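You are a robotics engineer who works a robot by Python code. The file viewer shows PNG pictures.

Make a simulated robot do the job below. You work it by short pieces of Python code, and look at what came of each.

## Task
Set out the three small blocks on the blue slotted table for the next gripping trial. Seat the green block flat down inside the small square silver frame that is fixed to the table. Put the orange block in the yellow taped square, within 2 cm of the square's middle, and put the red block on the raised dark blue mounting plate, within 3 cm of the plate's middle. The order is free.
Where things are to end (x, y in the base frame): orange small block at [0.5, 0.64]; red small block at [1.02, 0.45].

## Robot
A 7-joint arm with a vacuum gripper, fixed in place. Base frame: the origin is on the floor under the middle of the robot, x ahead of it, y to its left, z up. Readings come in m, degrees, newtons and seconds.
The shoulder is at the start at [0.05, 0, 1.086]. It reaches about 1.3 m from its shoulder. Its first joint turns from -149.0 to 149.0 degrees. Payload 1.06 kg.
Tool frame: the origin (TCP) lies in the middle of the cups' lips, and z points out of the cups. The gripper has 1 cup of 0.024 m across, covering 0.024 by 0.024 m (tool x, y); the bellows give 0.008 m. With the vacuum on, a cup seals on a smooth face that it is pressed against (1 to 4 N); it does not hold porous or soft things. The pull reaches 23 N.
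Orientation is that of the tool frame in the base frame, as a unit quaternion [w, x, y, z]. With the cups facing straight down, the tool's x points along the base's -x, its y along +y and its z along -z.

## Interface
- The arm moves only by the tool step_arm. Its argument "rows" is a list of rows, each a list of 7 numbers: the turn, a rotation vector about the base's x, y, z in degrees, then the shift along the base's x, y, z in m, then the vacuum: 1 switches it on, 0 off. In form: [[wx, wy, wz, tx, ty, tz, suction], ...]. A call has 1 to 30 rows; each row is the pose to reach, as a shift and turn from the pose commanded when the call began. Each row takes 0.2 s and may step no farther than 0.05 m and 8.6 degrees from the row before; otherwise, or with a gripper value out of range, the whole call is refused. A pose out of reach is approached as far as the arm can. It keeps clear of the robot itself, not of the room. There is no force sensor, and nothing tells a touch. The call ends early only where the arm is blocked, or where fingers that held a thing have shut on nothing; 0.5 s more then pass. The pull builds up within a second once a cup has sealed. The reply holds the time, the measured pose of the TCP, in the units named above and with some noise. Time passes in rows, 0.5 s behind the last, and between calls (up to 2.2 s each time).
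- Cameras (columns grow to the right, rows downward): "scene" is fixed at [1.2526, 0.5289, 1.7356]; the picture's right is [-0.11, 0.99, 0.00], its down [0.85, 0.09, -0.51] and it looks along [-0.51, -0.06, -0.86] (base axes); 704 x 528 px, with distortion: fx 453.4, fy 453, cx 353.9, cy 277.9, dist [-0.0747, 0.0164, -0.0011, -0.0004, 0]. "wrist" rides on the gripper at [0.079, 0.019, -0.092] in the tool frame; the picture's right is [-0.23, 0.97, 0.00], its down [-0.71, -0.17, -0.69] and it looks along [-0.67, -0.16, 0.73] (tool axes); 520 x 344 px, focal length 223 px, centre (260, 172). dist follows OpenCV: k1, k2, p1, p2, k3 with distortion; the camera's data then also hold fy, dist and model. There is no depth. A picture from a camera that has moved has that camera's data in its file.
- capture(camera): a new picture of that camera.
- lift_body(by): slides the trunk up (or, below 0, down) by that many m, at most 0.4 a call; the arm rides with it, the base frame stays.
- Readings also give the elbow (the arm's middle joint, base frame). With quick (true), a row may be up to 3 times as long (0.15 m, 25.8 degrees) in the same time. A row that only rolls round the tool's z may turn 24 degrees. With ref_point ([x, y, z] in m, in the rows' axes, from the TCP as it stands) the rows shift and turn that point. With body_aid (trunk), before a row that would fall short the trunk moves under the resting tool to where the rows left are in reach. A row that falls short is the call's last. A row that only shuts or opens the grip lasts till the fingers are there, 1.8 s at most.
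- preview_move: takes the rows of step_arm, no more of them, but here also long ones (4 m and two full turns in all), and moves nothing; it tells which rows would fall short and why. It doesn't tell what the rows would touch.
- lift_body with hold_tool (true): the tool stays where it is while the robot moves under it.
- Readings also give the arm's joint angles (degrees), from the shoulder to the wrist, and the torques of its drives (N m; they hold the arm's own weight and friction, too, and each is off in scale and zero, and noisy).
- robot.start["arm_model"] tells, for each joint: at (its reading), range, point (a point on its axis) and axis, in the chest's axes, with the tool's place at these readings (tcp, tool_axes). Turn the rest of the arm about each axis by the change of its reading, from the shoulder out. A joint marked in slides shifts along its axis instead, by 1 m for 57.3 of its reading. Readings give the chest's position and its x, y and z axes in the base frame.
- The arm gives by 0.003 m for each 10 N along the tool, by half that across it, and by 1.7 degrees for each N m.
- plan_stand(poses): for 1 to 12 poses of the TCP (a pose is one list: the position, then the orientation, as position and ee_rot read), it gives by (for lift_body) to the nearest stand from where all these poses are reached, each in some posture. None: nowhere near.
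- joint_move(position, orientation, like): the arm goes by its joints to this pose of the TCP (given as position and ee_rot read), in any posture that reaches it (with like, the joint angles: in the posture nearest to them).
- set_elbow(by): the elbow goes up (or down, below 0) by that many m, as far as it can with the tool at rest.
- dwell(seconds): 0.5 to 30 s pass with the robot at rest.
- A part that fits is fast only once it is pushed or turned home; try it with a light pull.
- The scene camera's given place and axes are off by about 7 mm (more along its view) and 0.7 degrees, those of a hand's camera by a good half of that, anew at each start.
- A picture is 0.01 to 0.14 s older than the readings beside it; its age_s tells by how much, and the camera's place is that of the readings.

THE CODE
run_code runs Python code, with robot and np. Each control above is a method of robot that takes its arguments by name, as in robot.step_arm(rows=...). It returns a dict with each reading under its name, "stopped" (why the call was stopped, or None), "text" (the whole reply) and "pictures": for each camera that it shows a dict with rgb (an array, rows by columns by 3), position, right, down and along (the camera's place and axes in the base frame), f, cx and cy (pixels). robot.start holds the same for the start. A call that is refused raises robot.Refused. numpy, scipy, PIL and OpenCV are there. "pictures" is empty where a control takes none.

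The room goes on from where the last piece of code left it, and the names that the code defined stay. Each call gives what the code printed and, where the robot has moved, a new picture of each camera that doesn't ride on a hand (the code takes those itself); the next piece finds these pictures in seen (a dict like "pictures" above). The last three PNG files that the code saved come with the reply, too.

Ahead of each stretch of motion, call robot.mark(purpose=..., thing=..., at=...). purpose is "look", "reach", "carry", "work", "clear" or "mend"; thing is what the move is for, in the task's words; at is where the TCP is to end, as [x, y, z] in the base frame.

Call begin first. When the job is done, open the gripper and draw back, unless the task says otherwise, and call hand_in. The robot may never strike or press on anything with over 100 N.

Request:
begin()

```text
The code runs in /workdir/runs/start0.
t: 0.0
position: [0.6701, 0.1065, 1.051]
ee_rot: [0.0, 0.0, 1.0, 0.0]
joint angles: [-9.6, 104.1, 5.0, 4.6, 0.0, -104.1, 9.6]
joint torques: [0.32, 17.86, 8.07, 4.36, -0.05, 0.19, 0.17]
elbow: [0.5768, 0.0871, 1.2182]
trunk travel left (down, up): [-0.581, 0.129]
chest position: [-0.0004, -0.0002, 1.0854]
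chest axes: [[1.0, 0.0004, 0.0], [-0.0004, 1.0, -0.0001], [0.0, 0.0001, 1.0]]
at 0 s; pictures: scene
```

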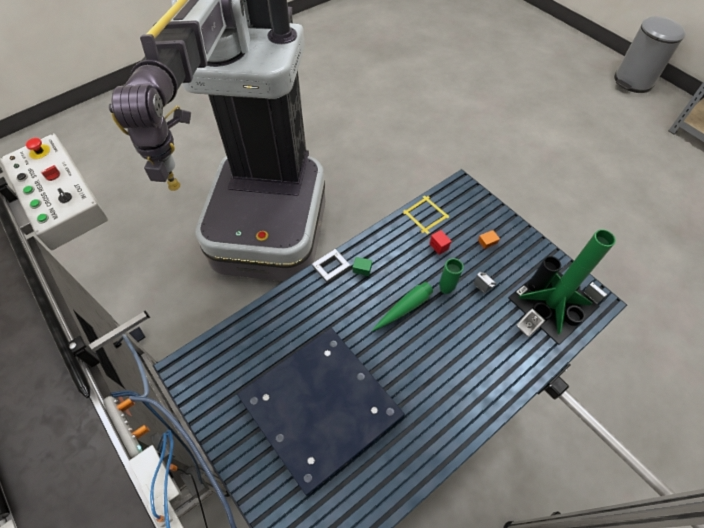

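```python
import cv2, json
from PIL import Image
S=robot.start
for k,v in S.items():
    if k!='pictures': print(k, v)
for k,v in S['pictures'].items():
    print(k,{a:b for a,b in v.items() if a!='rgb'})
w=robot.capture(camera='wrist')
print(w['text'])
print({a:b for a,b in w['pictures']['wrist'].items() if a!='rgb'})
Image.fromarray(w['pictures']['wrist']['rgb']).save('w0.png')
im=S['pictures']['scene']['rgb']
Image.fromarray(im[170:350,290:560]).resize((1350,900),Image.LANCZOS).save('c0.png')
Image.fromarray(im).resize((1408,1056),Image.LANCZOS).save('s0.png')
```

```text
stopped None
text t: 0.0
position: [0.6701, 0.1065, 1.051]
ee_rot: [0.0, 0.0, 1.0, 0.0]
joint angles: [-9.6, 104.1, 5.0, 4.6, 0.0, -104.1, 9.6]
joint torques: [0.32, 17.86, 8.07, 4.36, -0.05, 0.19, 0.17]
elbow: [0.5768, 0.0871, 1.2182]
trunk travel left (down, up): [-0.581, 0.129]
chest position: [-0.0004, -0.0002, 1.0854]
chest axes: [[1.0, 0.0004, 0.0], [-0.0004, 1.0, -0.0001], [0.0, 0.0001, 1.0]]
t 0.0
position [0.6701, 0.1065, 1.051]
ee_rot [0.0, 0.0, 1.0, 0.0]
joint angles [-9.6, 104.1, 5.0, 4.6, 0.0, -104.1, 9.6]
joint torques [0.32, 17.86, 8.07, 4.36, -0.05, 0.19, 0.17]
elbow [0.5768, 0.0871, 1.2182]
trunk travel left (down, up) [-0.581, 0.129]
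chest position [-0.0004, -0.0002, 1.0854]
chest axes [[1.0, 0.0004, 0.0], [-0.0004, 1.0, -0.0001], [0.0, 0.0001, 1.0]]
arm_model {'at': [-9.6, 104.05, 5.03, 4.61, 0.0, -104.05, 9.58], 'range': [[-147.0, 147.0], [38.0, 138.0], [0.0, 18.0], [0.0, 18.0], [-164.0, 164.0], [-115.0, 115.0], [-172.0, 172.0]], 'point': [[0.05, -0.0001, -0.1299], [0.05, -0.0001, 0.0001], [0.4782, 0.0723, 0.1088], [0.5743, 0.0886, 0.1332], [0.5743, 0.0886, 0.1332], [0.67, 0.1048, 0.1575], [0.67, 0.1048, 0.0925]], 'axis': [[0.0, 0.0001, -1.0], [0.1668, -0.986, -0.0001], [0.9565, 0.1617, 0.2429], [0.9565, 0.1617, 0.2429], [0.9565, 0.1617, 0.2429], [0.1668, -0.986, -0.0001], [0.0001, 0.0001, -1.0]], 'slides': [False, False, True, True, False, False, False], 'tcp': [0.67, 0.1048, -0.0355], 'tool_axes': [[-1.0, -0.0004, -0.0001], [-0.0004, 1.0, 0.0001], [0.0001, 0.0001, -1.0]]}
scene {'position': array([1.2526, 0.5289, 1.7356]), 'right': array([-0.108 ,  0.9942,  0.    ]), 'down': array([ 0.8526,  0.0926, -0.5142]), 'along': array([-0.5112, -0.0555, -0.8577]), 'f': 453.4, 'cx': 353.9, 'cy': 277.9, 'fy': 453.0, 'dist': array([-0.0747,  0.0164, -0.0011, -0.0004,  0.    ]), 'model': 'radial', 'age_s': 0.049}
wrist {'position': array([0.5906, 0.1249, 1.1424]), 'right': array([ 2.339e-01,  9.722e-01, -8.000e-04]), 'down': array([ 0.7074, -0.1696,  0.6861]), 'along': array([ 0.6669, -0.161 , -0.7275]), 'f': 223.2, 'cx': 260.0, 'cy': 172.0, 'age_s': 0.048}
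taken
{'position': array([0.5906, 0.1249, 1.1424]), 'right': array([ 2.339e-01,  9.722e-01, -8.000e-04]), 'down': array([ 0.7074, -0.1696,  0.6861]), 'along': array([ 0.6669, -0.161 , -0.7275]), 'f': 223.2, 'cx': 260.0, 'cy': 172.0, 'age_s': 0.048}
at 0 s; pictures: w0.png, c0.png, s0.png
```

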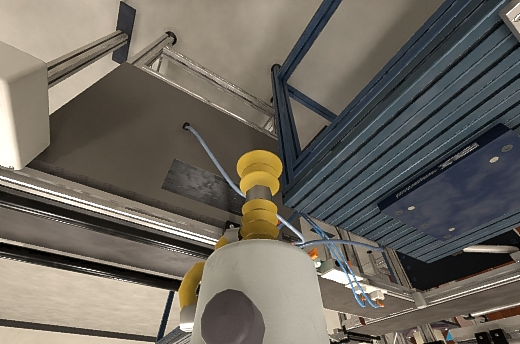

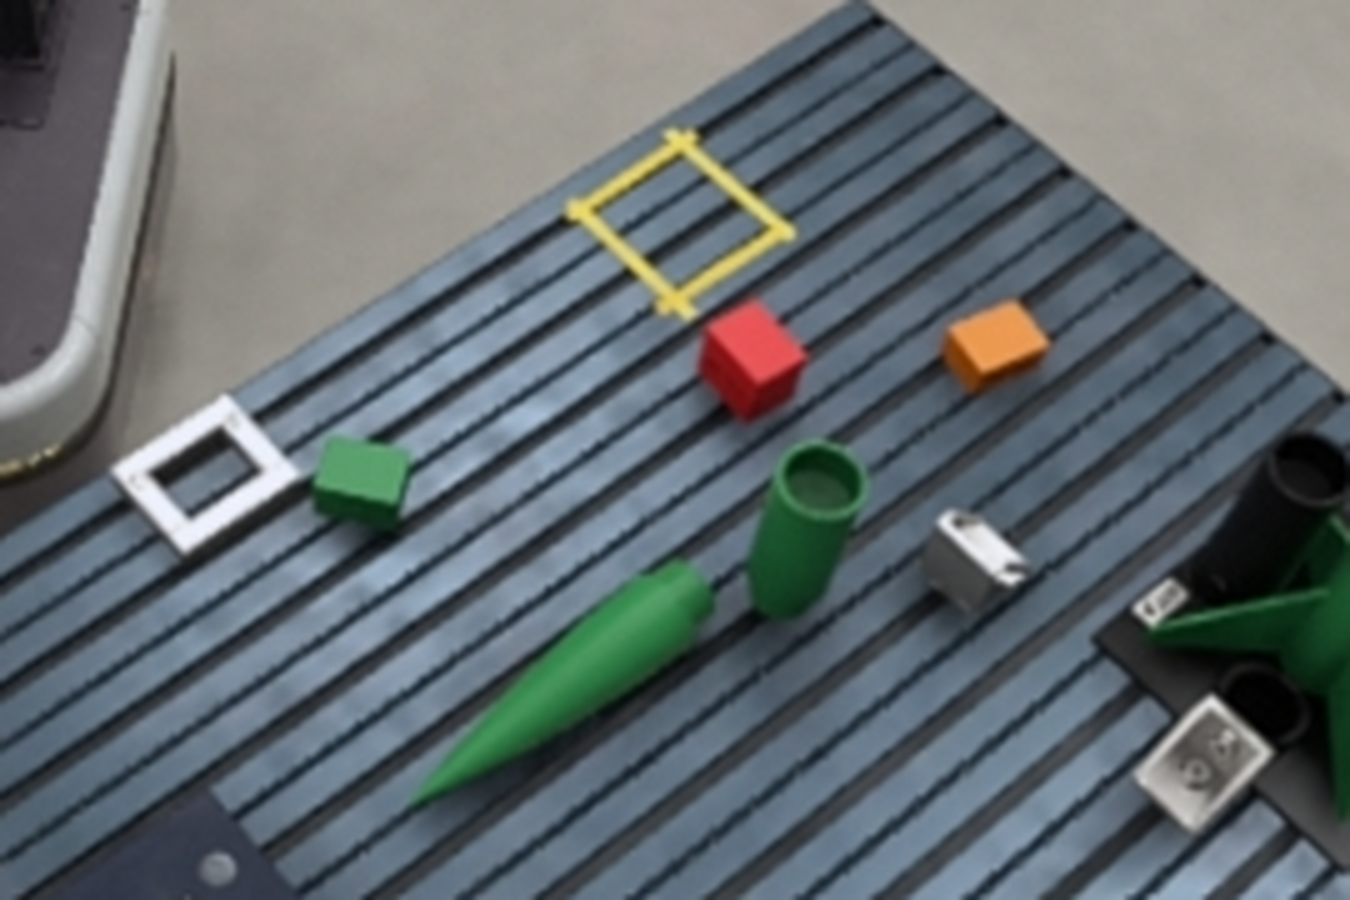

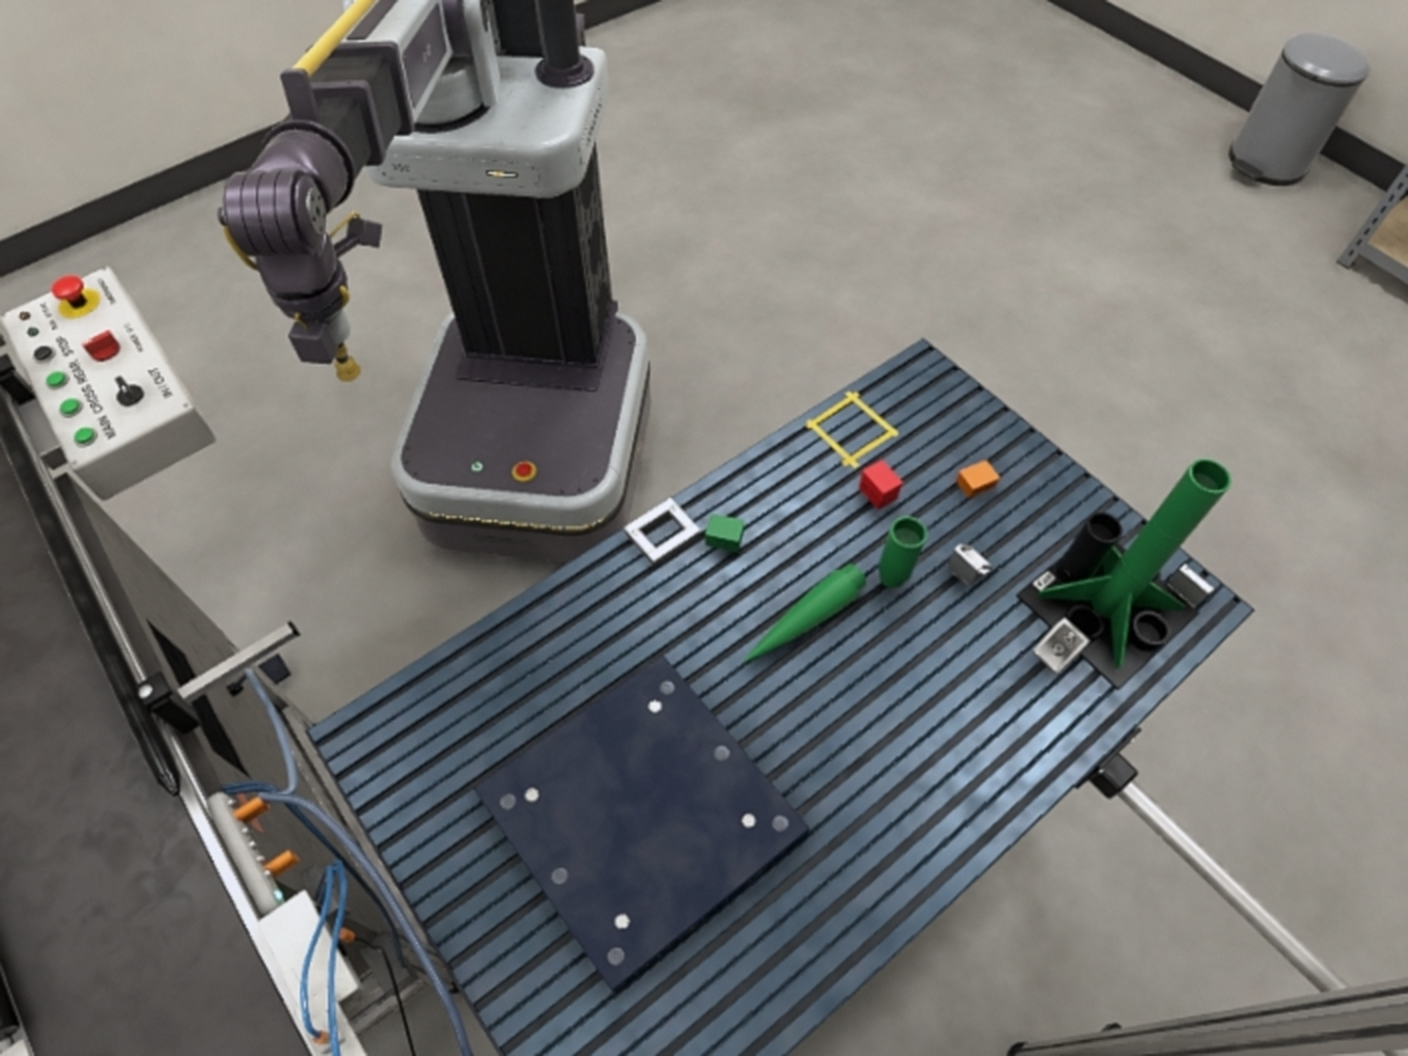

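```python
def Kd(c):
    K=np.array([[c['f'],0,c['cx']],[0,c.get('fy',c['f']),c['cy']],[0,0,1.]])
    d=np.array(c.get('dist',np.zeros(5)),float)
    return K,d
def Rc(c):
    R=np.array([c['right'],c['down'],c['along']],float)
    U,_,Vt=np.linalg.svd(R); return U@Vt
def ray(c,u,v):
    K,d=Kd(c)
    p=cv2.undistortPointsIter(np.array([[[u,v]]],float),K,d,None,None,(3,100,1e-10))[0,0]
    r=Rc(c).T@np.array([p[0],p[1],1]); return r/np.linalg.norm(r)
def onz(c,u,v,z):
    r=ray(c,u,v); o=np.array(c['position']); return o+r*(z-o[2])/r[2]
def proj(c,P):
    K,d=Kd(c); P=np.atleast_2d(P).astype(float)
    Q=(P-np.array(c['position']))@Rc(c).T
    return cv2.projectPoints(Q,np.zeros(3),np.zeros(3),K,d)[0][:,0]
def tri(obs):
    A=np.zeros((3,3));b=np.zeros(3)
    for c,u,v in obs:
        r=ray(c,u,v);M=np.eye(3)-np.outer(r,r);A+=M;b+=M@np.array(c['position'])
    P=np.linalg.solve(A,b)
    return P,[np.round(proj(c,P)[0]-[u,v],1) for c,u,v in obs]
np.set_printoptions(precision=4,suppress=True)
def avg(cam,n=8):
    L=[robot.capture(camera=cam)['pictures'][cam] for i in range(n)]
    c=dict(L[-1]); c['rgb']=np.mean([l['rgb'].astype(float) for l in L],0).round().astype(np.uint8)
    for k in ['position','right','down','along']: c[k]=np.mean([l[k] for l in L],0)
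    return c
def crop(c,x0,y0,x1,y1,s,name,pts=None):
    im=c['rgb'] if isinstance(c,dict) else c
    a=cv2.resize(im[y0:y1,x0:x1],None,fx=s,fy=s,interpolation=cv2.INTER_CUBIC)
    if pts is not None:
        for u,v in pts: cv2.drawMarker(a,(int(round((u-x0+.5)*s-.5)),int(round((v-y0+.5)*s-.5))),(255,0,255),cv2.MARKER_CROSS,9,1)
    Image.fromarray(a).save(name)
sc=avg('scene'); w0=avg('wrist')
print(robot.capture(camera='scene')['text'])
for z in [0.7,0.75,0.78,0.8,0.82,0.85,0.9]:
    print(z,onz(sc,425.7,213.8,z),onz(sc,320.5,410,z))
print(proj(sc,S['position']))
crop(sc,300,235,390,295,14,'a.png')
crop(w0,360,100,520,260,7,'b.png')
crop(sc,130,140,220,210,12,'c.png',proj(sc,S['position']))
```

```text
taken
0.7 [0.3956 0.6467 0.7   ] [0.9932 0.4241 0.7   ]
0.75 [0.437  0.6411 0.75  ] [1.0058 0.4292 0.75  ]
0.78 [0.4618 0.6376 0.78  ] [1.0133 0.4322 0.78  ]
0.8 [0.4784 0.6354 0.8   ] [1.0183 0.4343 0.8   ]
0.82 [0.4949 0.6331 0.82  ] [1.0233 0.4363 0.82  ]
0.85 [0.5198 0.6297 0.85  ] [1.0308 0.4393 0.85  ]
0.9 [0.5611 0.624  0.9   ] [1.0433 0.4444 0.9   ]
[[178.0108 187.3728]]
at 0 s; pictures: a.png, b.png, c.png
```

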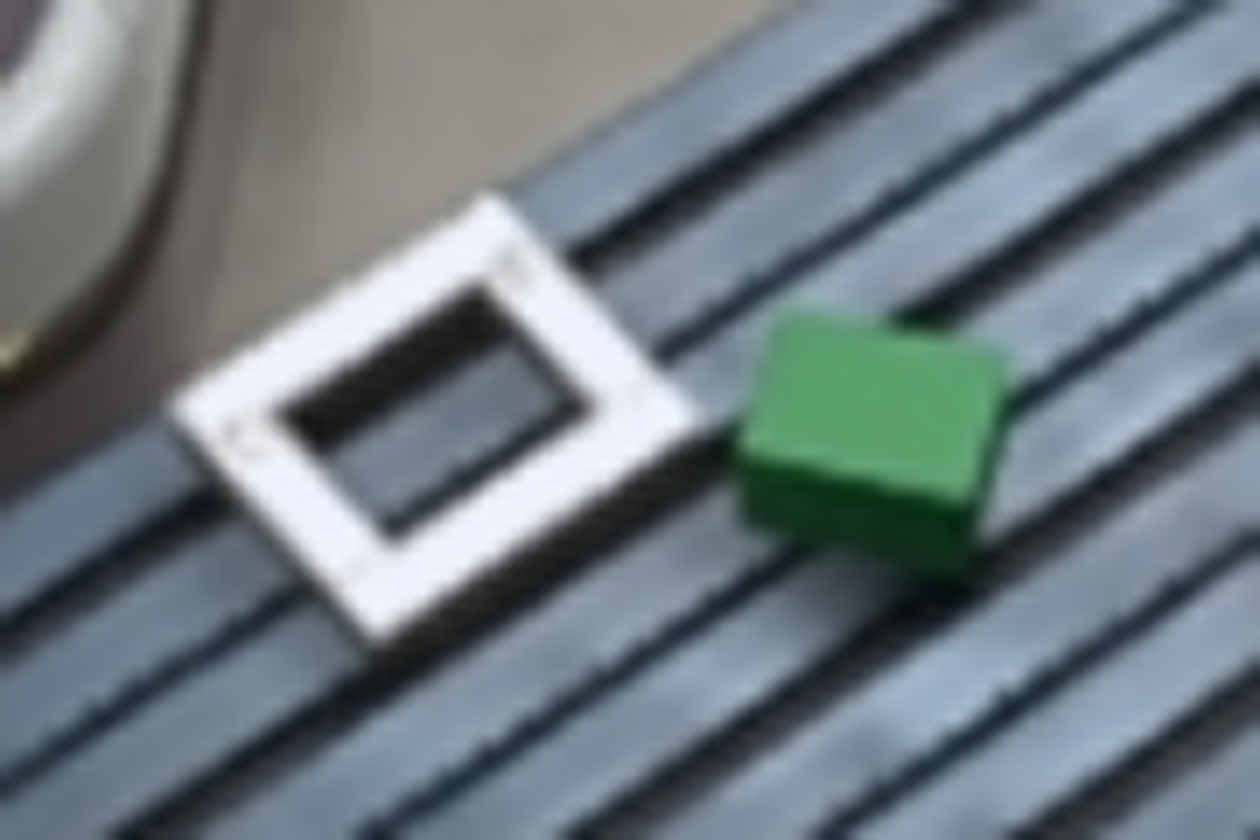

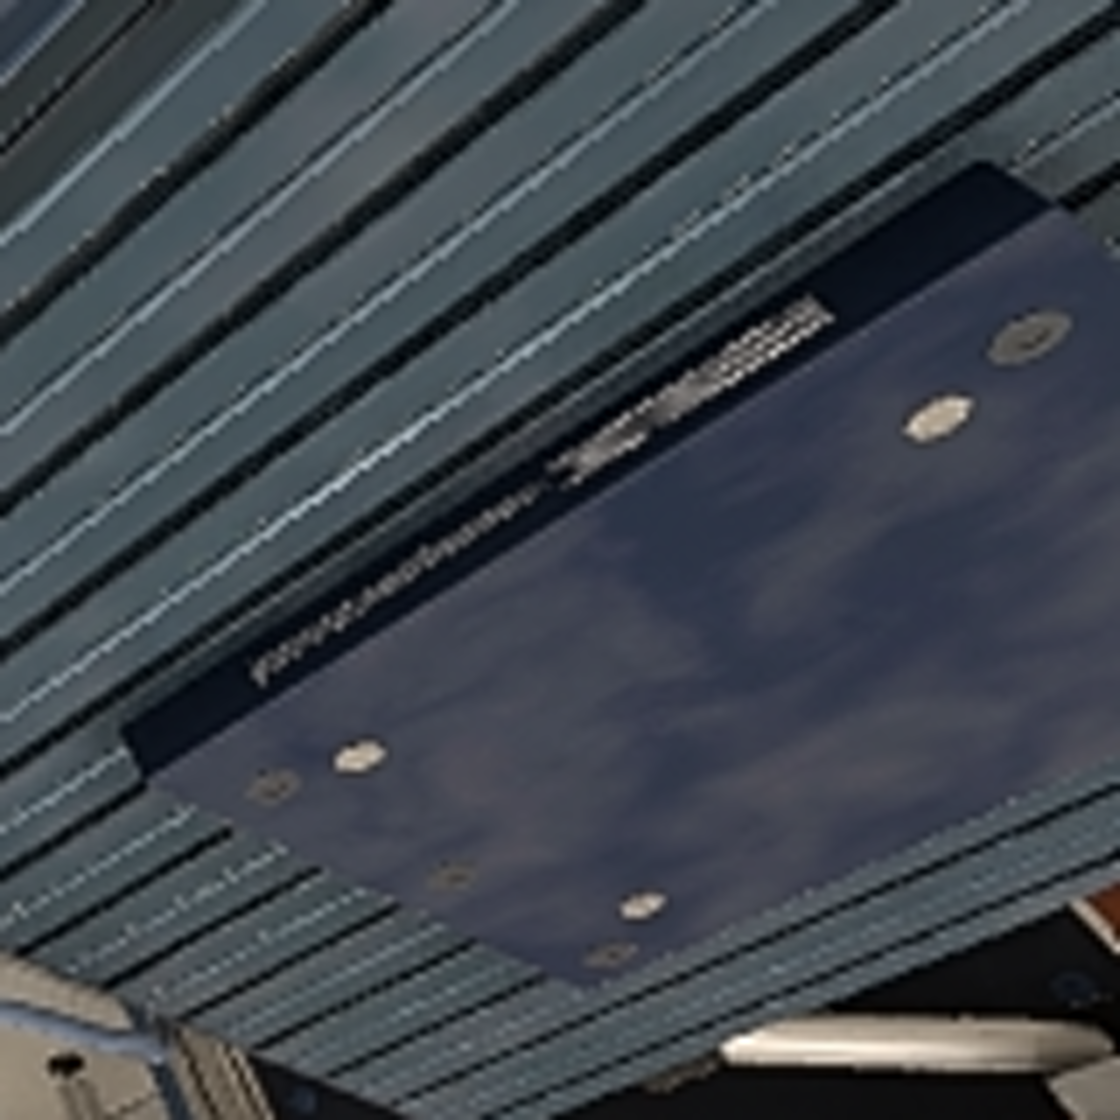

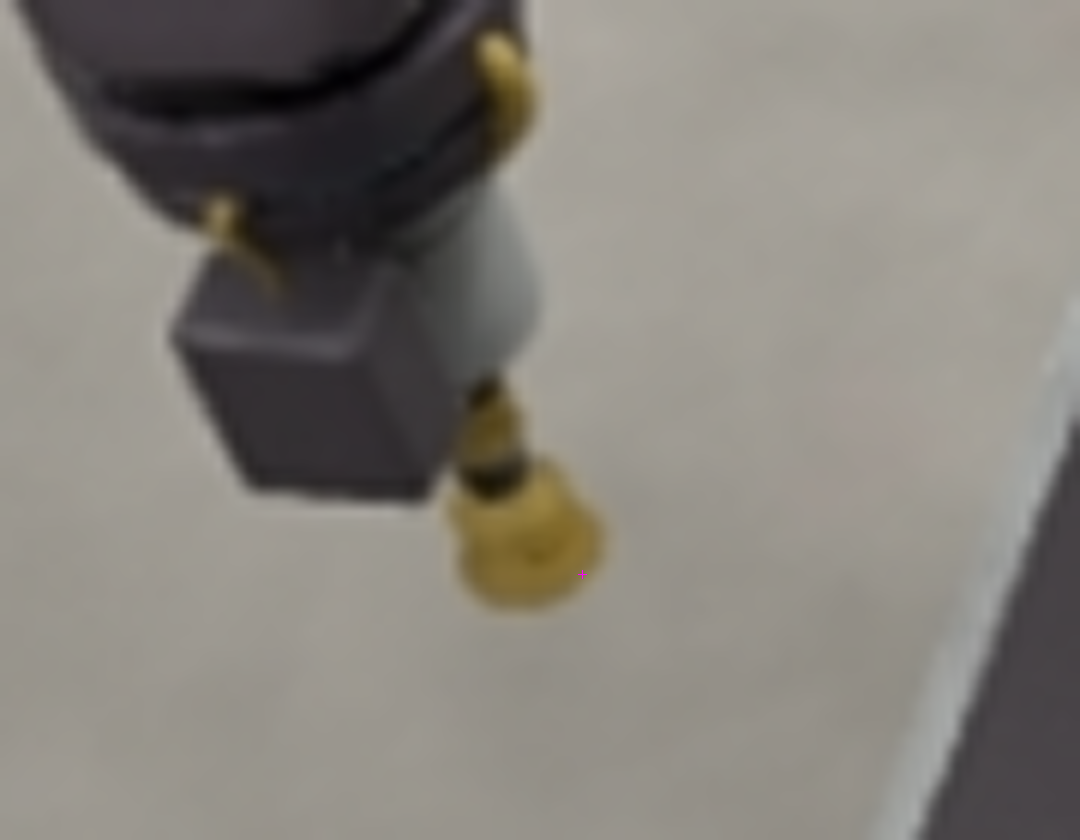

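```python
def blob(c,u,v,r=6):
    g=c['rgb'].astype(float).mean(2)
    x0,y0=int(round(u))-r,int(round(v))-r
    p=g[y0:y0+2*r+1,x0:x0+2*r+1]
    bg=np.median(np.r_[p[0],p[-1],p[:,0],p[:,-1]])
    w=np.clip(p-bg-0.2*(p.max()-bg),0,None)
    yy,xx=np.mgrid[:2*r+1,:2*r+1]
    return x0+(w*xx).sum()/w.sum(),y0+(w*yy).sum()/w.sum()
pairs=[((327,352.6),(493.8,159.1)),((265.5,397),(410.9,207.5)),((310.5,460),(451.2,228.9)),((333.5,343.5),(506.7,147.7))]
for a,b in pairs:
    a=blob(sc,*a,5);b=blob(w0,*b,7)
    print(a,b,tri([(sc,*a),(w0,*b)]))
print(proj(w0,S['position']))
th=np.linspace(0,2*np.pi,24,endpoint=False)
circ=np.array(S['position'])+0.012*np.c_[np.cos(th),np.sin(th),0*th]
crop(w0,220,135,300,215,12,'a.png',proj(w0,circ))
crop(w0,470,0,520,60,14,'b.png')
print(w0['position'],w0['right'],w0['down'],w0['along'])
def up(x,y,x0,y0,s): return (x0+(x+.5)/s-.5,y0+(y+.5)/s-.5)
for nm,pts,z in [('green',[(783,308),(1012,350),(972,503),(738,452)],0.85),('fin',[(272,413),(484,284),(598,408),(395,548)],0.835),('fout',[(168,408),(492,190),(706,418),(376,645)],0.835)]:
    P=np.array([onz(sc,*up(x,y,300,235,14),z) for x,y in pts])
    E=np.roll(P,-1,0)-P
    print(nm,P.mean(0),np.linalg.norm(E,axis=1),np.degrees(np.arctan2(E[:,1],E[:,0])))
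crop(sc,395,188,510,262,11,'c.png')
```

```text
(np.float64(327.0466541693873), np.float64(352.7058575731407)) (np.float64(493.64138074815344), np.float64(159.18245175125088)) (array([0.9124, 0.4397, 0.8603]), [array([ 1.6, -1. ]), array([-3. ,  1.2])])
(np.float64(265.4940268636392), np.float64(396.9793055068397)) (np.float64(410.7767015039511), np.float64(207.732602600051)) (array([1.0187, 0.3338, 0.862 ]), [array([ 2.2, -0.8]), array([-2.2,  1. ])])
(np.float64(310.5203920328802), np.float64(460.25766677205183)) (np.float64(451.284625058953), np.float64(229.18581983964785)) (array([1.1252, 0.4398, 0.8622]), [array([ 2.5, -1.2]), array([-2.4,  0.9])])
(np.float64(333.45188679245285), np.float64(343.0643867924528)) (np.float64(506.5936961169736), np.float64(147.64011311124906)) (array([0.8901, 0.4494, 0.86  ]), [array([ 1.2, -0.9]), array([-2.6,  1. ])])
[[261.4159 165.9012]]
[0.5906 0.1249 1.1424] [ 0.2339  0.9722 -0.0008] [ 0.7074 -0.1696  0.6861] [ 0.6669 -0.161  -0.7275]
green [0.6833 0.4863 0.85  ] [0.0391 0.0309 0.0397 0.0295] [ 83.7811  -7.2451 -98.2649 171.5174]
fin [0.6836 0.4123 0.835 ] [0.0438 0.032  0.0434 0.0343] [ 132.8585   44.3749  -44.1407 -134.9145]
fout [0.6837 0.412  0.835 ] [0.0698 0.0596 0.0701 0.0591] [ 135.9487   44.6601  -44.4412 -135.6143]
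at 0 s; pictures: a.png, b.png, c.png
```

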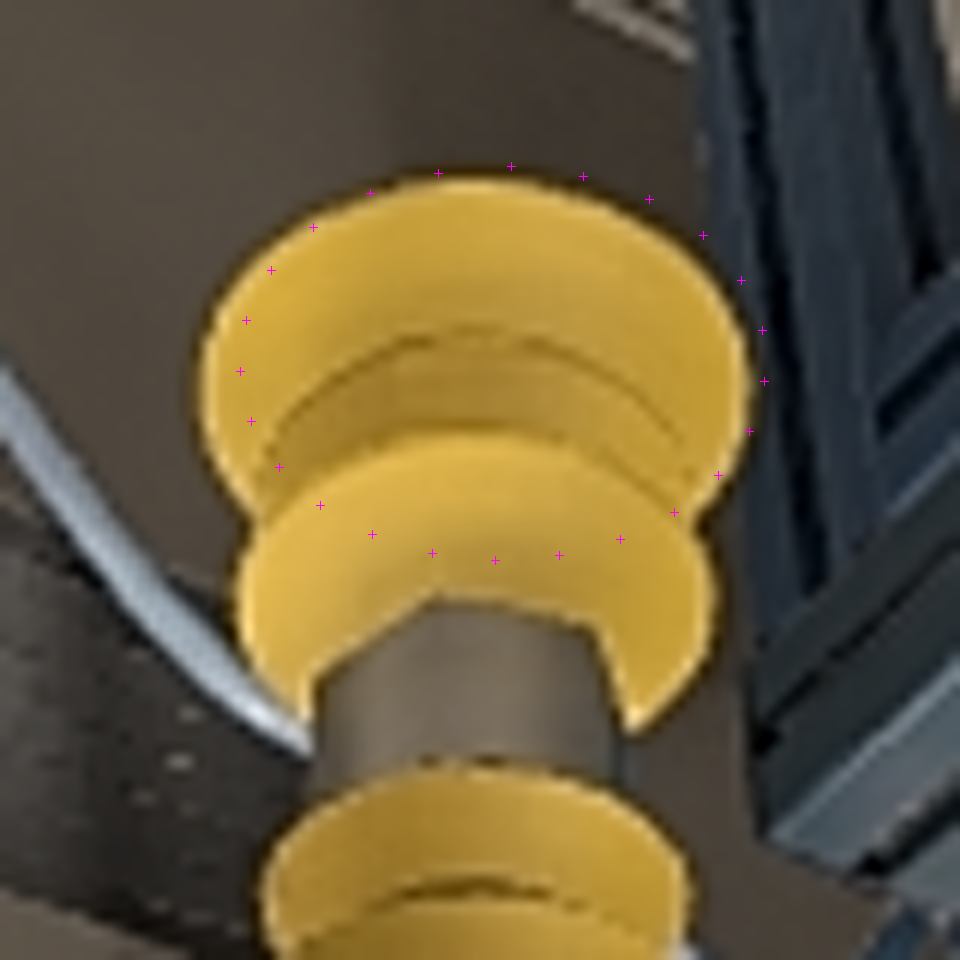

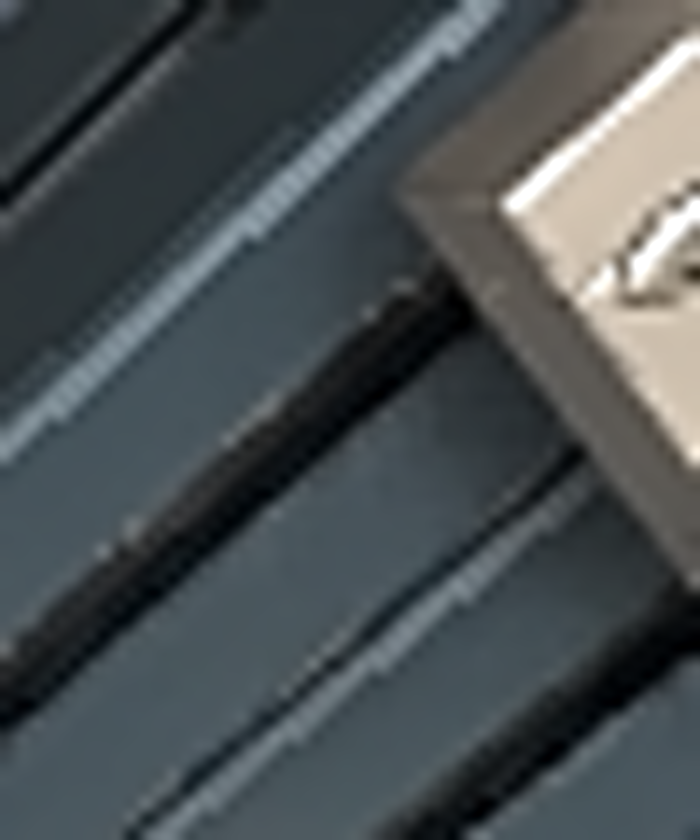

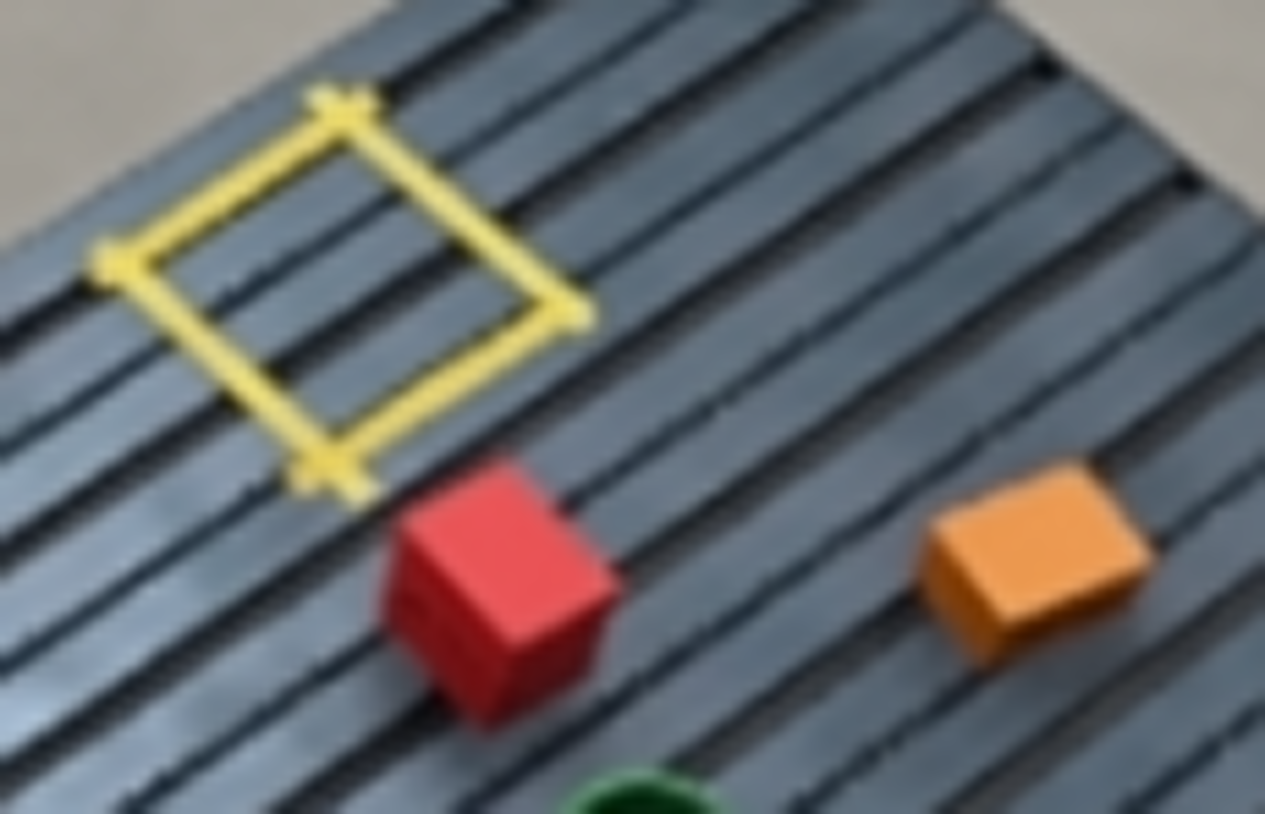

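```python
from scipy.spatial.transform import Rotation as Rot
from scipy.optimize import least_squares
def corr(c,e):
    R=Rc(c); R2=Rot.from_rotvec(e[:3]).as_matrix()@R
    d=dict(c); d['right'],d['down'],d['along']=R2; d['position']=np.array(c['position'])+R.T@e[3:6]
    if 'dist' not in c: d['cx']=c['cx']-.5; d['cy']=c['cy']-.5
    return d
P4=[(blob(sc,*a,5),blob(w0,*b,7)) for a,b in pairs]+[(up(168,408,300,235,14),up(500,207,470,0,14))]
tape=[up(*p,395,188,11) for p in [(342,113),(567,308),(326,467),(118,265)]]
def res(x):
    s=corr(sc,x[:6]);w=corr(w0,x[6:12]);P=x[12:27].reshape(5,3);zt=x[27]
    r=[x[:3]/0.008,x[3:6]/[.005,.005,.008],x[6:9]/0.005,x[9:12]/[.003,.003,.005]]
    r.append((proj(s,P)-[p[0] for p in P4]).ravel()/0.4); r.append((proj(w,P)-[p[1] for p in P4]).ravel()/0.4)
    r.append((P[:4,2]-P[:4,2].mean())/0.0005)
    r.append((proj(s,S['position'])[0]-[173.8,185.6])/0.6)
    r.append((proj(w,S['position'])[0]-[259.2,166])/1.5)
    r.append((np.mean([onz(s,*t,zt) for t in tape],0)[:2]-[.5,.64])/0.003)
    r.append(((P[0]+P[2])[:2]/2-[1.02,.45])/0.003)
    r.append([(P[4,2]-zt-0.010)/0.003])
    return np.concatenate(r)
x0=np.r_[np.zeros(12),np.ravel([tri([(sc,*a),(w0,*b)])[0] for a,b in P4]),0.83]
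f=least_squares(res,x0,x_scale=0.01);print(f.cost,f.x[:12],f.x[12:27].reshape(5,3),f.x[27])
es=f.x[:6];ew=f.x[6:12];s1=corr(sc,es);zt=f.x[27]
def rect(c,pts,z):
    P=np.array([onz(c,*p,z) for p in pts]);E=np.roll(P,-1,0)-P
    return P.mean(0),np.linalg.norm(E,axis=1),np.degrees(np.arctan2(E[:,1],E[:,0]))
G=[up(*p,300,235,14) for p in [(783,308),(1012,350),(972,503),(738,452)]]
FI=[up(*p,300,235,14) for p in [(272,413),(484,284),(598,408),(395,548)]]
FO=[up(*p,300,235,14) for p in [(168,408),(492,190),(706,418),(376,645)]]
RD=[up(*p,395,188,11) for p in [(396,520),(505,456),(625,582),(512,650)]]
OR=[up(*p,395,188,11) for p in [(925,522),(1078,458),(1160,560),(1005,628)]]
print(rect(s1,G,zt+.025),rect(s1,FI,zt+.01),rect(s1,RD,zt+.035),rect(s1,OR,zt+.02),rect(s1,tape,zt),sep='\n')
cmd=np.array([0.670,0.1062,1.0507,0.]) # x,y,z,yaw commanded
from scipy.interpolate import PchipInterpolator
def mkrows(wps,vac,vmax=0.042,wmax=7.0,nmin=2):
    W=np.vstack([cmd]+[np.array(w,float) for w in wps])
    D=np.diff(W,axis=0);L=np.maximum(np.linalg.norm(D[:,:3],axis=1)/vmax,np.abs(D[:,3])/wmax)
    s=np.r_[0,np.cumsum(np.maximum(L,1e-6))]; F=PchipInterpolator(s,W)
    n=max(nmin,int(np.ceil(s[-1])))
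    while True:
        k=np.arange(n)+.5; v=np.minimum(1,np.minimum(k,n-k)/2.0); t=np.cumsum(v)/v.sum()
        Q=F(t*s[-1]); d=np.diff(np.vstack([cmd,Q]),axis=0)
        if np.linalg.norm(d[:,:3],axis=1).max()<=vmax*1.05 and np.abs(d[:,3]).max()<=wmax*1.05: break
        n+=1
    return [[0,0,float(q[3]-cmd[3]),*map(float,q[:3]-cmd[:3]),vac] for q in Q]
log=[]
def go(wps,vac,extra=None,**k):
    global cmd
    rows=mkrows(wps,vac,**k)
    if extra: rows+= [rows[-1][:6]+[v] for v in extra]
    r=robot.step_arm(rows=rows); cmd=np.array(wps[-1],float); log.append((cmd.copy(),r))
    print(len(rows),'rows; cmd',cmd); print(r['text']); return r
print(robot.preview_move(rows=mkrows([[0.68,0.38,0.97,35],[0.685,0.49,0.92,45],[0.685,0.49,0.86,45],[0.685,0.42,0.88,97]],0))['text'])
```

```text
4.27749946150716 [-0.0014 -0.0065  0.0105  0.004   0.0009 -0.0007 -0.0064  0.0006 -0.0008
  0.001   0.0004 -0.0014] [[0.9128 0.4483 0.8582]
 [1.0197 0.3417 0.8584]
 [1.1262 0.4484 0.8585]
 [0.8904 0.4577 0.8581]
 [0.6934 0.3795 0.8454]] 0.8344495536788826
(array([0.6873, 0.497 , 0.8594]), array([0.0387, 0.0307, 0.0393, 0.0293]), array([ 84.4935,  -6.9002, -97.5804, 171.8772]))
(array([0.6883, 0.4239, 0.8444]), array([0.0435, 0.0316, 0.0431, 0.0339]), array([ 133.4921,   44.821 ,  -43.5461, -134.4799]))
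(array([0.5992, 0.6752, 0.8694]), array([0.031 , 0.0405, 0.0319, 0.0404]), array([ 131.1118,   40.468 ,  -48.9949, -140.8362]))
(array([0.5703, 0.7956, 0.8544]), array([0.0415, 0.0312, 0.042 , 0.0315]), array([ 122.4785,   32.9401,  -57.0041, -148.0142]))
(array([0.5012, 0.6404, 0.8344]), array([0.0754, 0.076 , 0.0727, 0.0734]), array([  45.5868,  -45.5941, -136.512 ,  136.4425]))
Traceback (most recent call last):
  File "code4", line 54, in <module>
    print(robot.preview_move(rows=mkrows([[0.68,0.38,0.97,35],[0.685,0.49,0.92,45],[0.685,0.49,0.86,45],[0.685,0.42,0.88,97]],0))['text'])
          ~~~~~~~~~~~~~~~~~~^^^^^^^^^^^^^^^^^^^^^^^^^^^^^^^^^^^^^^^^^^^^^^^^^^^^^^^^^^^^^^^^^^^^^^^^^^^^^^^^^^^^^^^^^^^^^^^^^^^^^
Refused: the rows must be a list of 1 to 30 entries
at 0 s; pictures: none, as the robot has not moved
```

```python
def prev(wps):
    print(robot.preview_move(rows=[[0,0,float(q[3]-cmd[3]),*map(float,np.array(q[:3])-cmd[:3]),0] for q in wps])['text'])
prev([[0.68,0.38,0.97,35],[0.687,0.497,0.92,45],[0.687,0.497,0.855,45],[0.688,0.424,0.88,95],[0.57,0.796,0.92,95],[0.57,0.796,0.85,95],[.5,.64,.85,105],[.6,.675,.87,95],[1.02,.45,.89,45]])
```

```text
every row is in reach
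at 0 s; pictures: scene
```

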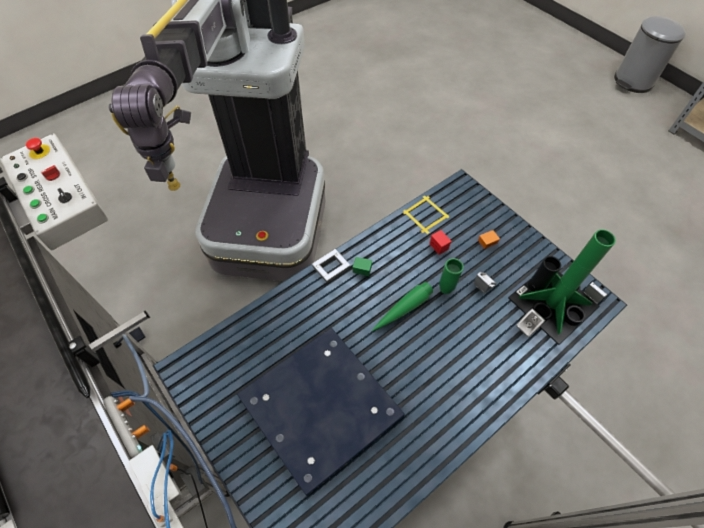

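```python
robot.mark(purpose='reach',thing='green block',at=[0.687,0.497,0.857])
r=go([[0.683,0.405,0.93,40]],0)
w1=avg('wrist');sc1=avg('scene',4);r1=r
print({k:v for k,v in w1.items() if k!='rgb'})
crop(w1,0,0,520,344,3,'a.png')
```

```text
10 rows; cmd [ 0.683  0.405  0.93  40.   ]
t: 2.6
position: [0.6828, 0.4036, 0.9289]
ee_rot: [-0.001, -0.341, 0.94, -0.002]
joint angles: [-32.6, 92.8, 8.0, 7.6, -0.2, -93.0, -7.3]
joint torques: [1.1, 22.86, 2.1, -0.14, 0.03, 0.23, 0.2]
elbow: [0.599, 0.35, 1.1189]
joints allow a turn about the tool's z of: [180.0, -160.0]
trunk travel left (down, up): [-0.581, 0.129]
chest position: [-0.0004, -0.0002, 1.0854]
chest axes: [[1.0, 0.0, 0.0], [0.0, 1.0, -0.0001], [0.0, 0.0001, 1.0]]
{'position': array([0.6084, 0.3694, 1.0212]), 'right': array([-0.443 ,  0.8965, -0.0046]), 'down': array([0.6535, 0.3265, 0.6828]), 'along': array([ 0.6137,  0.2995, -0.7305]), 'f': 223.2, 'cx': 260.0, 'cy': 172.0, 'age_s': 0.048}
at 3 s; pictures: scene, a.png
```

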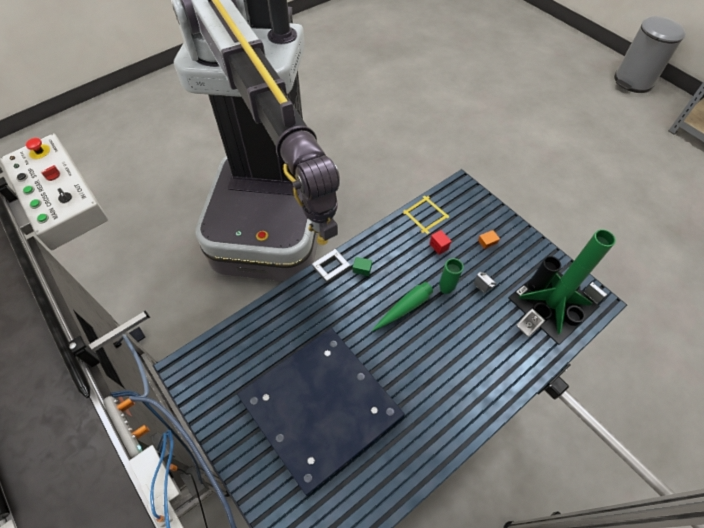

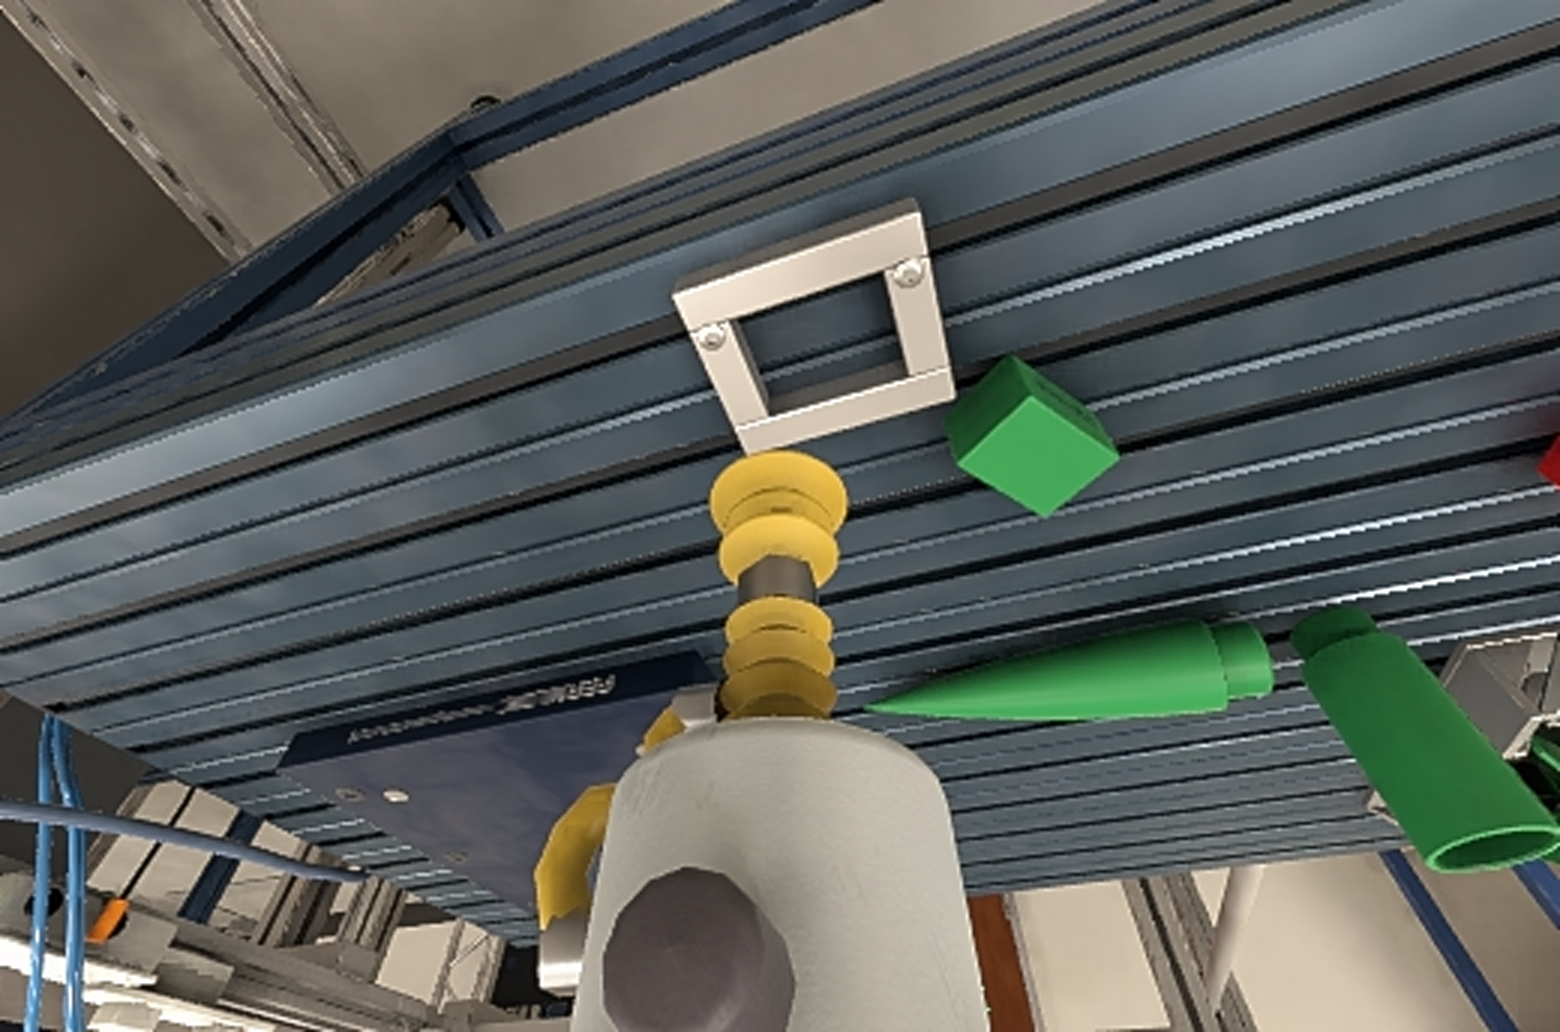

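```python
crop(w1,215,58,330,158,11,'a.png')
crop(w1,305,110,385,180,14,'b.png')
ww=corr(w1,ew)
print(rect(ww,[up(*p,0,0,3) for p in [(1030,395),(1120,456),(1046,518),(957,461)]],0.859))
print(rect(ww,[up(*p,0,0,3) for p in [(730,320),(884,269),(908,377),(768,417)]],0.844))
for i in range(3):
    c=robot.capture(camera='wrist');print(c.keys(),c['pictures']['wrist']['position'])
```

```text
(array([0.6865, 0.4971, 0.859 ]), array([0.0395, 0.0303, 0.0414, 0.0289]), array([ 82.9281,  -4.7739, -98.9461, 171.581 ]))
(array([0.69  , 0.4237, 0.844 ]), array([0.045 , 0.0351, 0.0452, 0.0348]), array([ 135.5752,   44.2234,  -44.7775, -136.241 ]))
dict_keys(['stopped', 'text', 'taken', 'pictures']) [0.6084 0.3694 1.0212]
dict_keys(['stopped', 'text', 'taken', 'pictures']) [0.6084 0.3694 1.0212]
dict_keys(['stopped', 'text', 'taken', 'pictures']) [0.6084 0.3694 1.0212]
at 3 s; pictures: a.png, b.png
```

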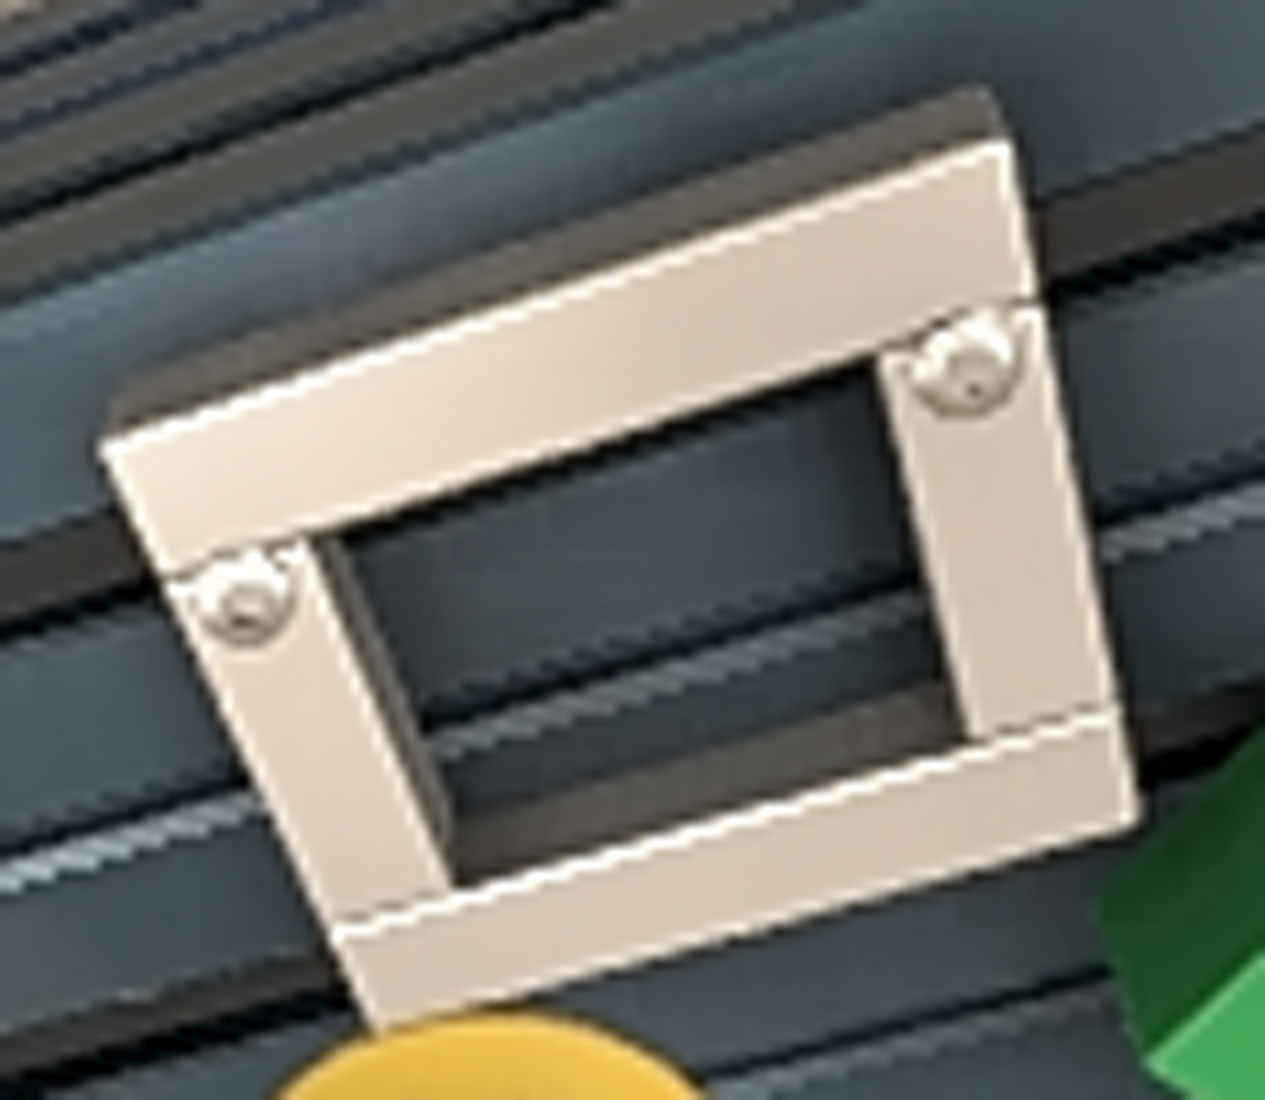

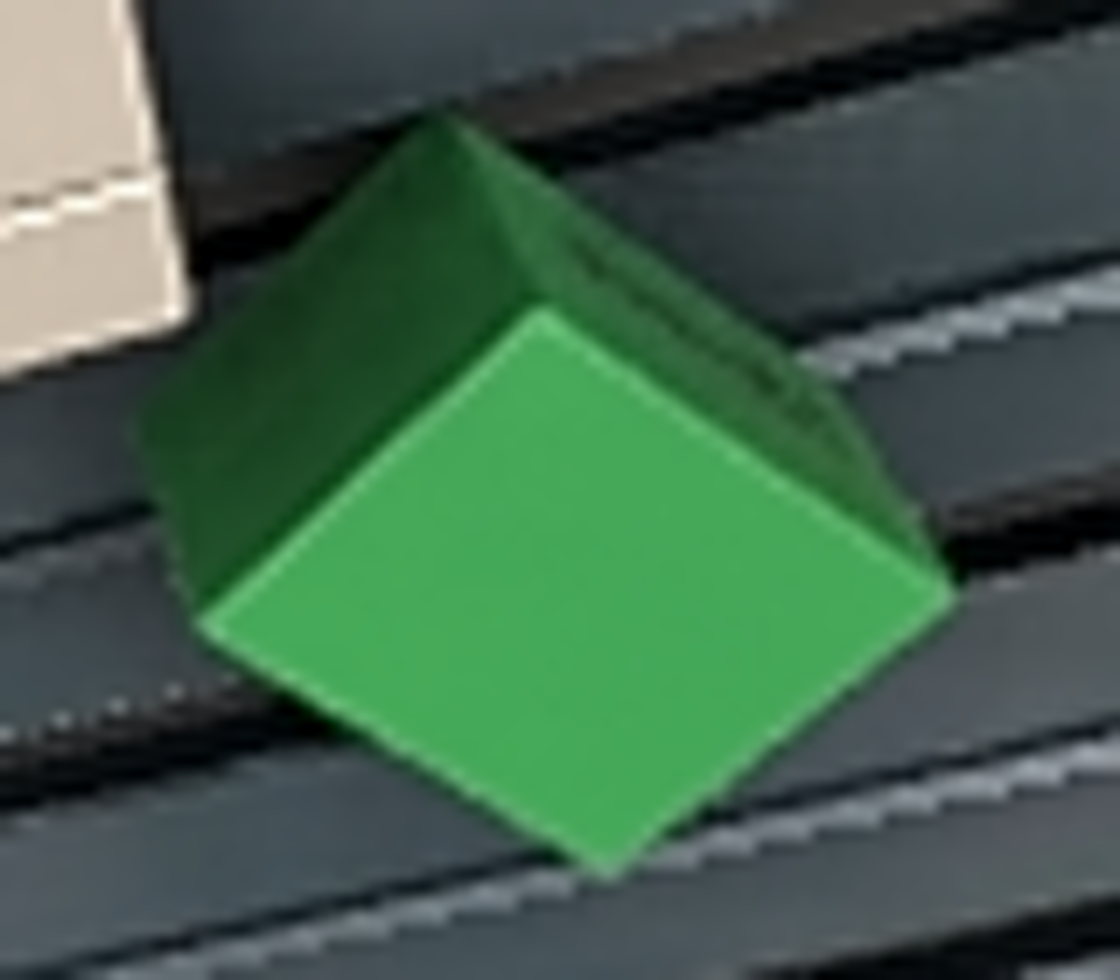

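```python
cmd=np.array([0.683,0.4038,0.9293,40.])
r2=go([[0.686,0.48,0.903,48],[0.687,0.497,0.882,50]],0)
w2=avg('wrist');sc2=avg('scene',4)
crop(w2,0,0,520,344,3,'a.png')
crop(w2,200,85,320,185,10,'b.png')
crop(w2,95,0,245,130,8,'c.png')
```

```text
4 rows; cmd [ 0.687  0.497  0.882 50.   ]
t: 3.9
position: [0.6853, 0.4975, 0.8816]
ee_rot: [-0.001, -0.422, 0.907, 0.001]
joint angles: [-38.1, 89.2, 9.6, 9.2, 0.1, -89.2, -11.7]
joint torques: [1.25, 23.16, -0.45, -2.1, 0.04, 0.27, 0.22]
elbow: [0.6058, 0.4386, 1.0747]
joints allow a turn about the tool's z of: [180.0, -160.0]
trunk travel left (down, up): [-0.581, 0.129]
chest position: [-0.0004, -0.0002, 1.0854]
chest axes: [[1.0, 0.0, 0.0], [0.0, 1.0, -0.0001], [0.0, 0.0001, 1.0]]
at 4 s; pictures: scene, a.png, b.png, c.png
```

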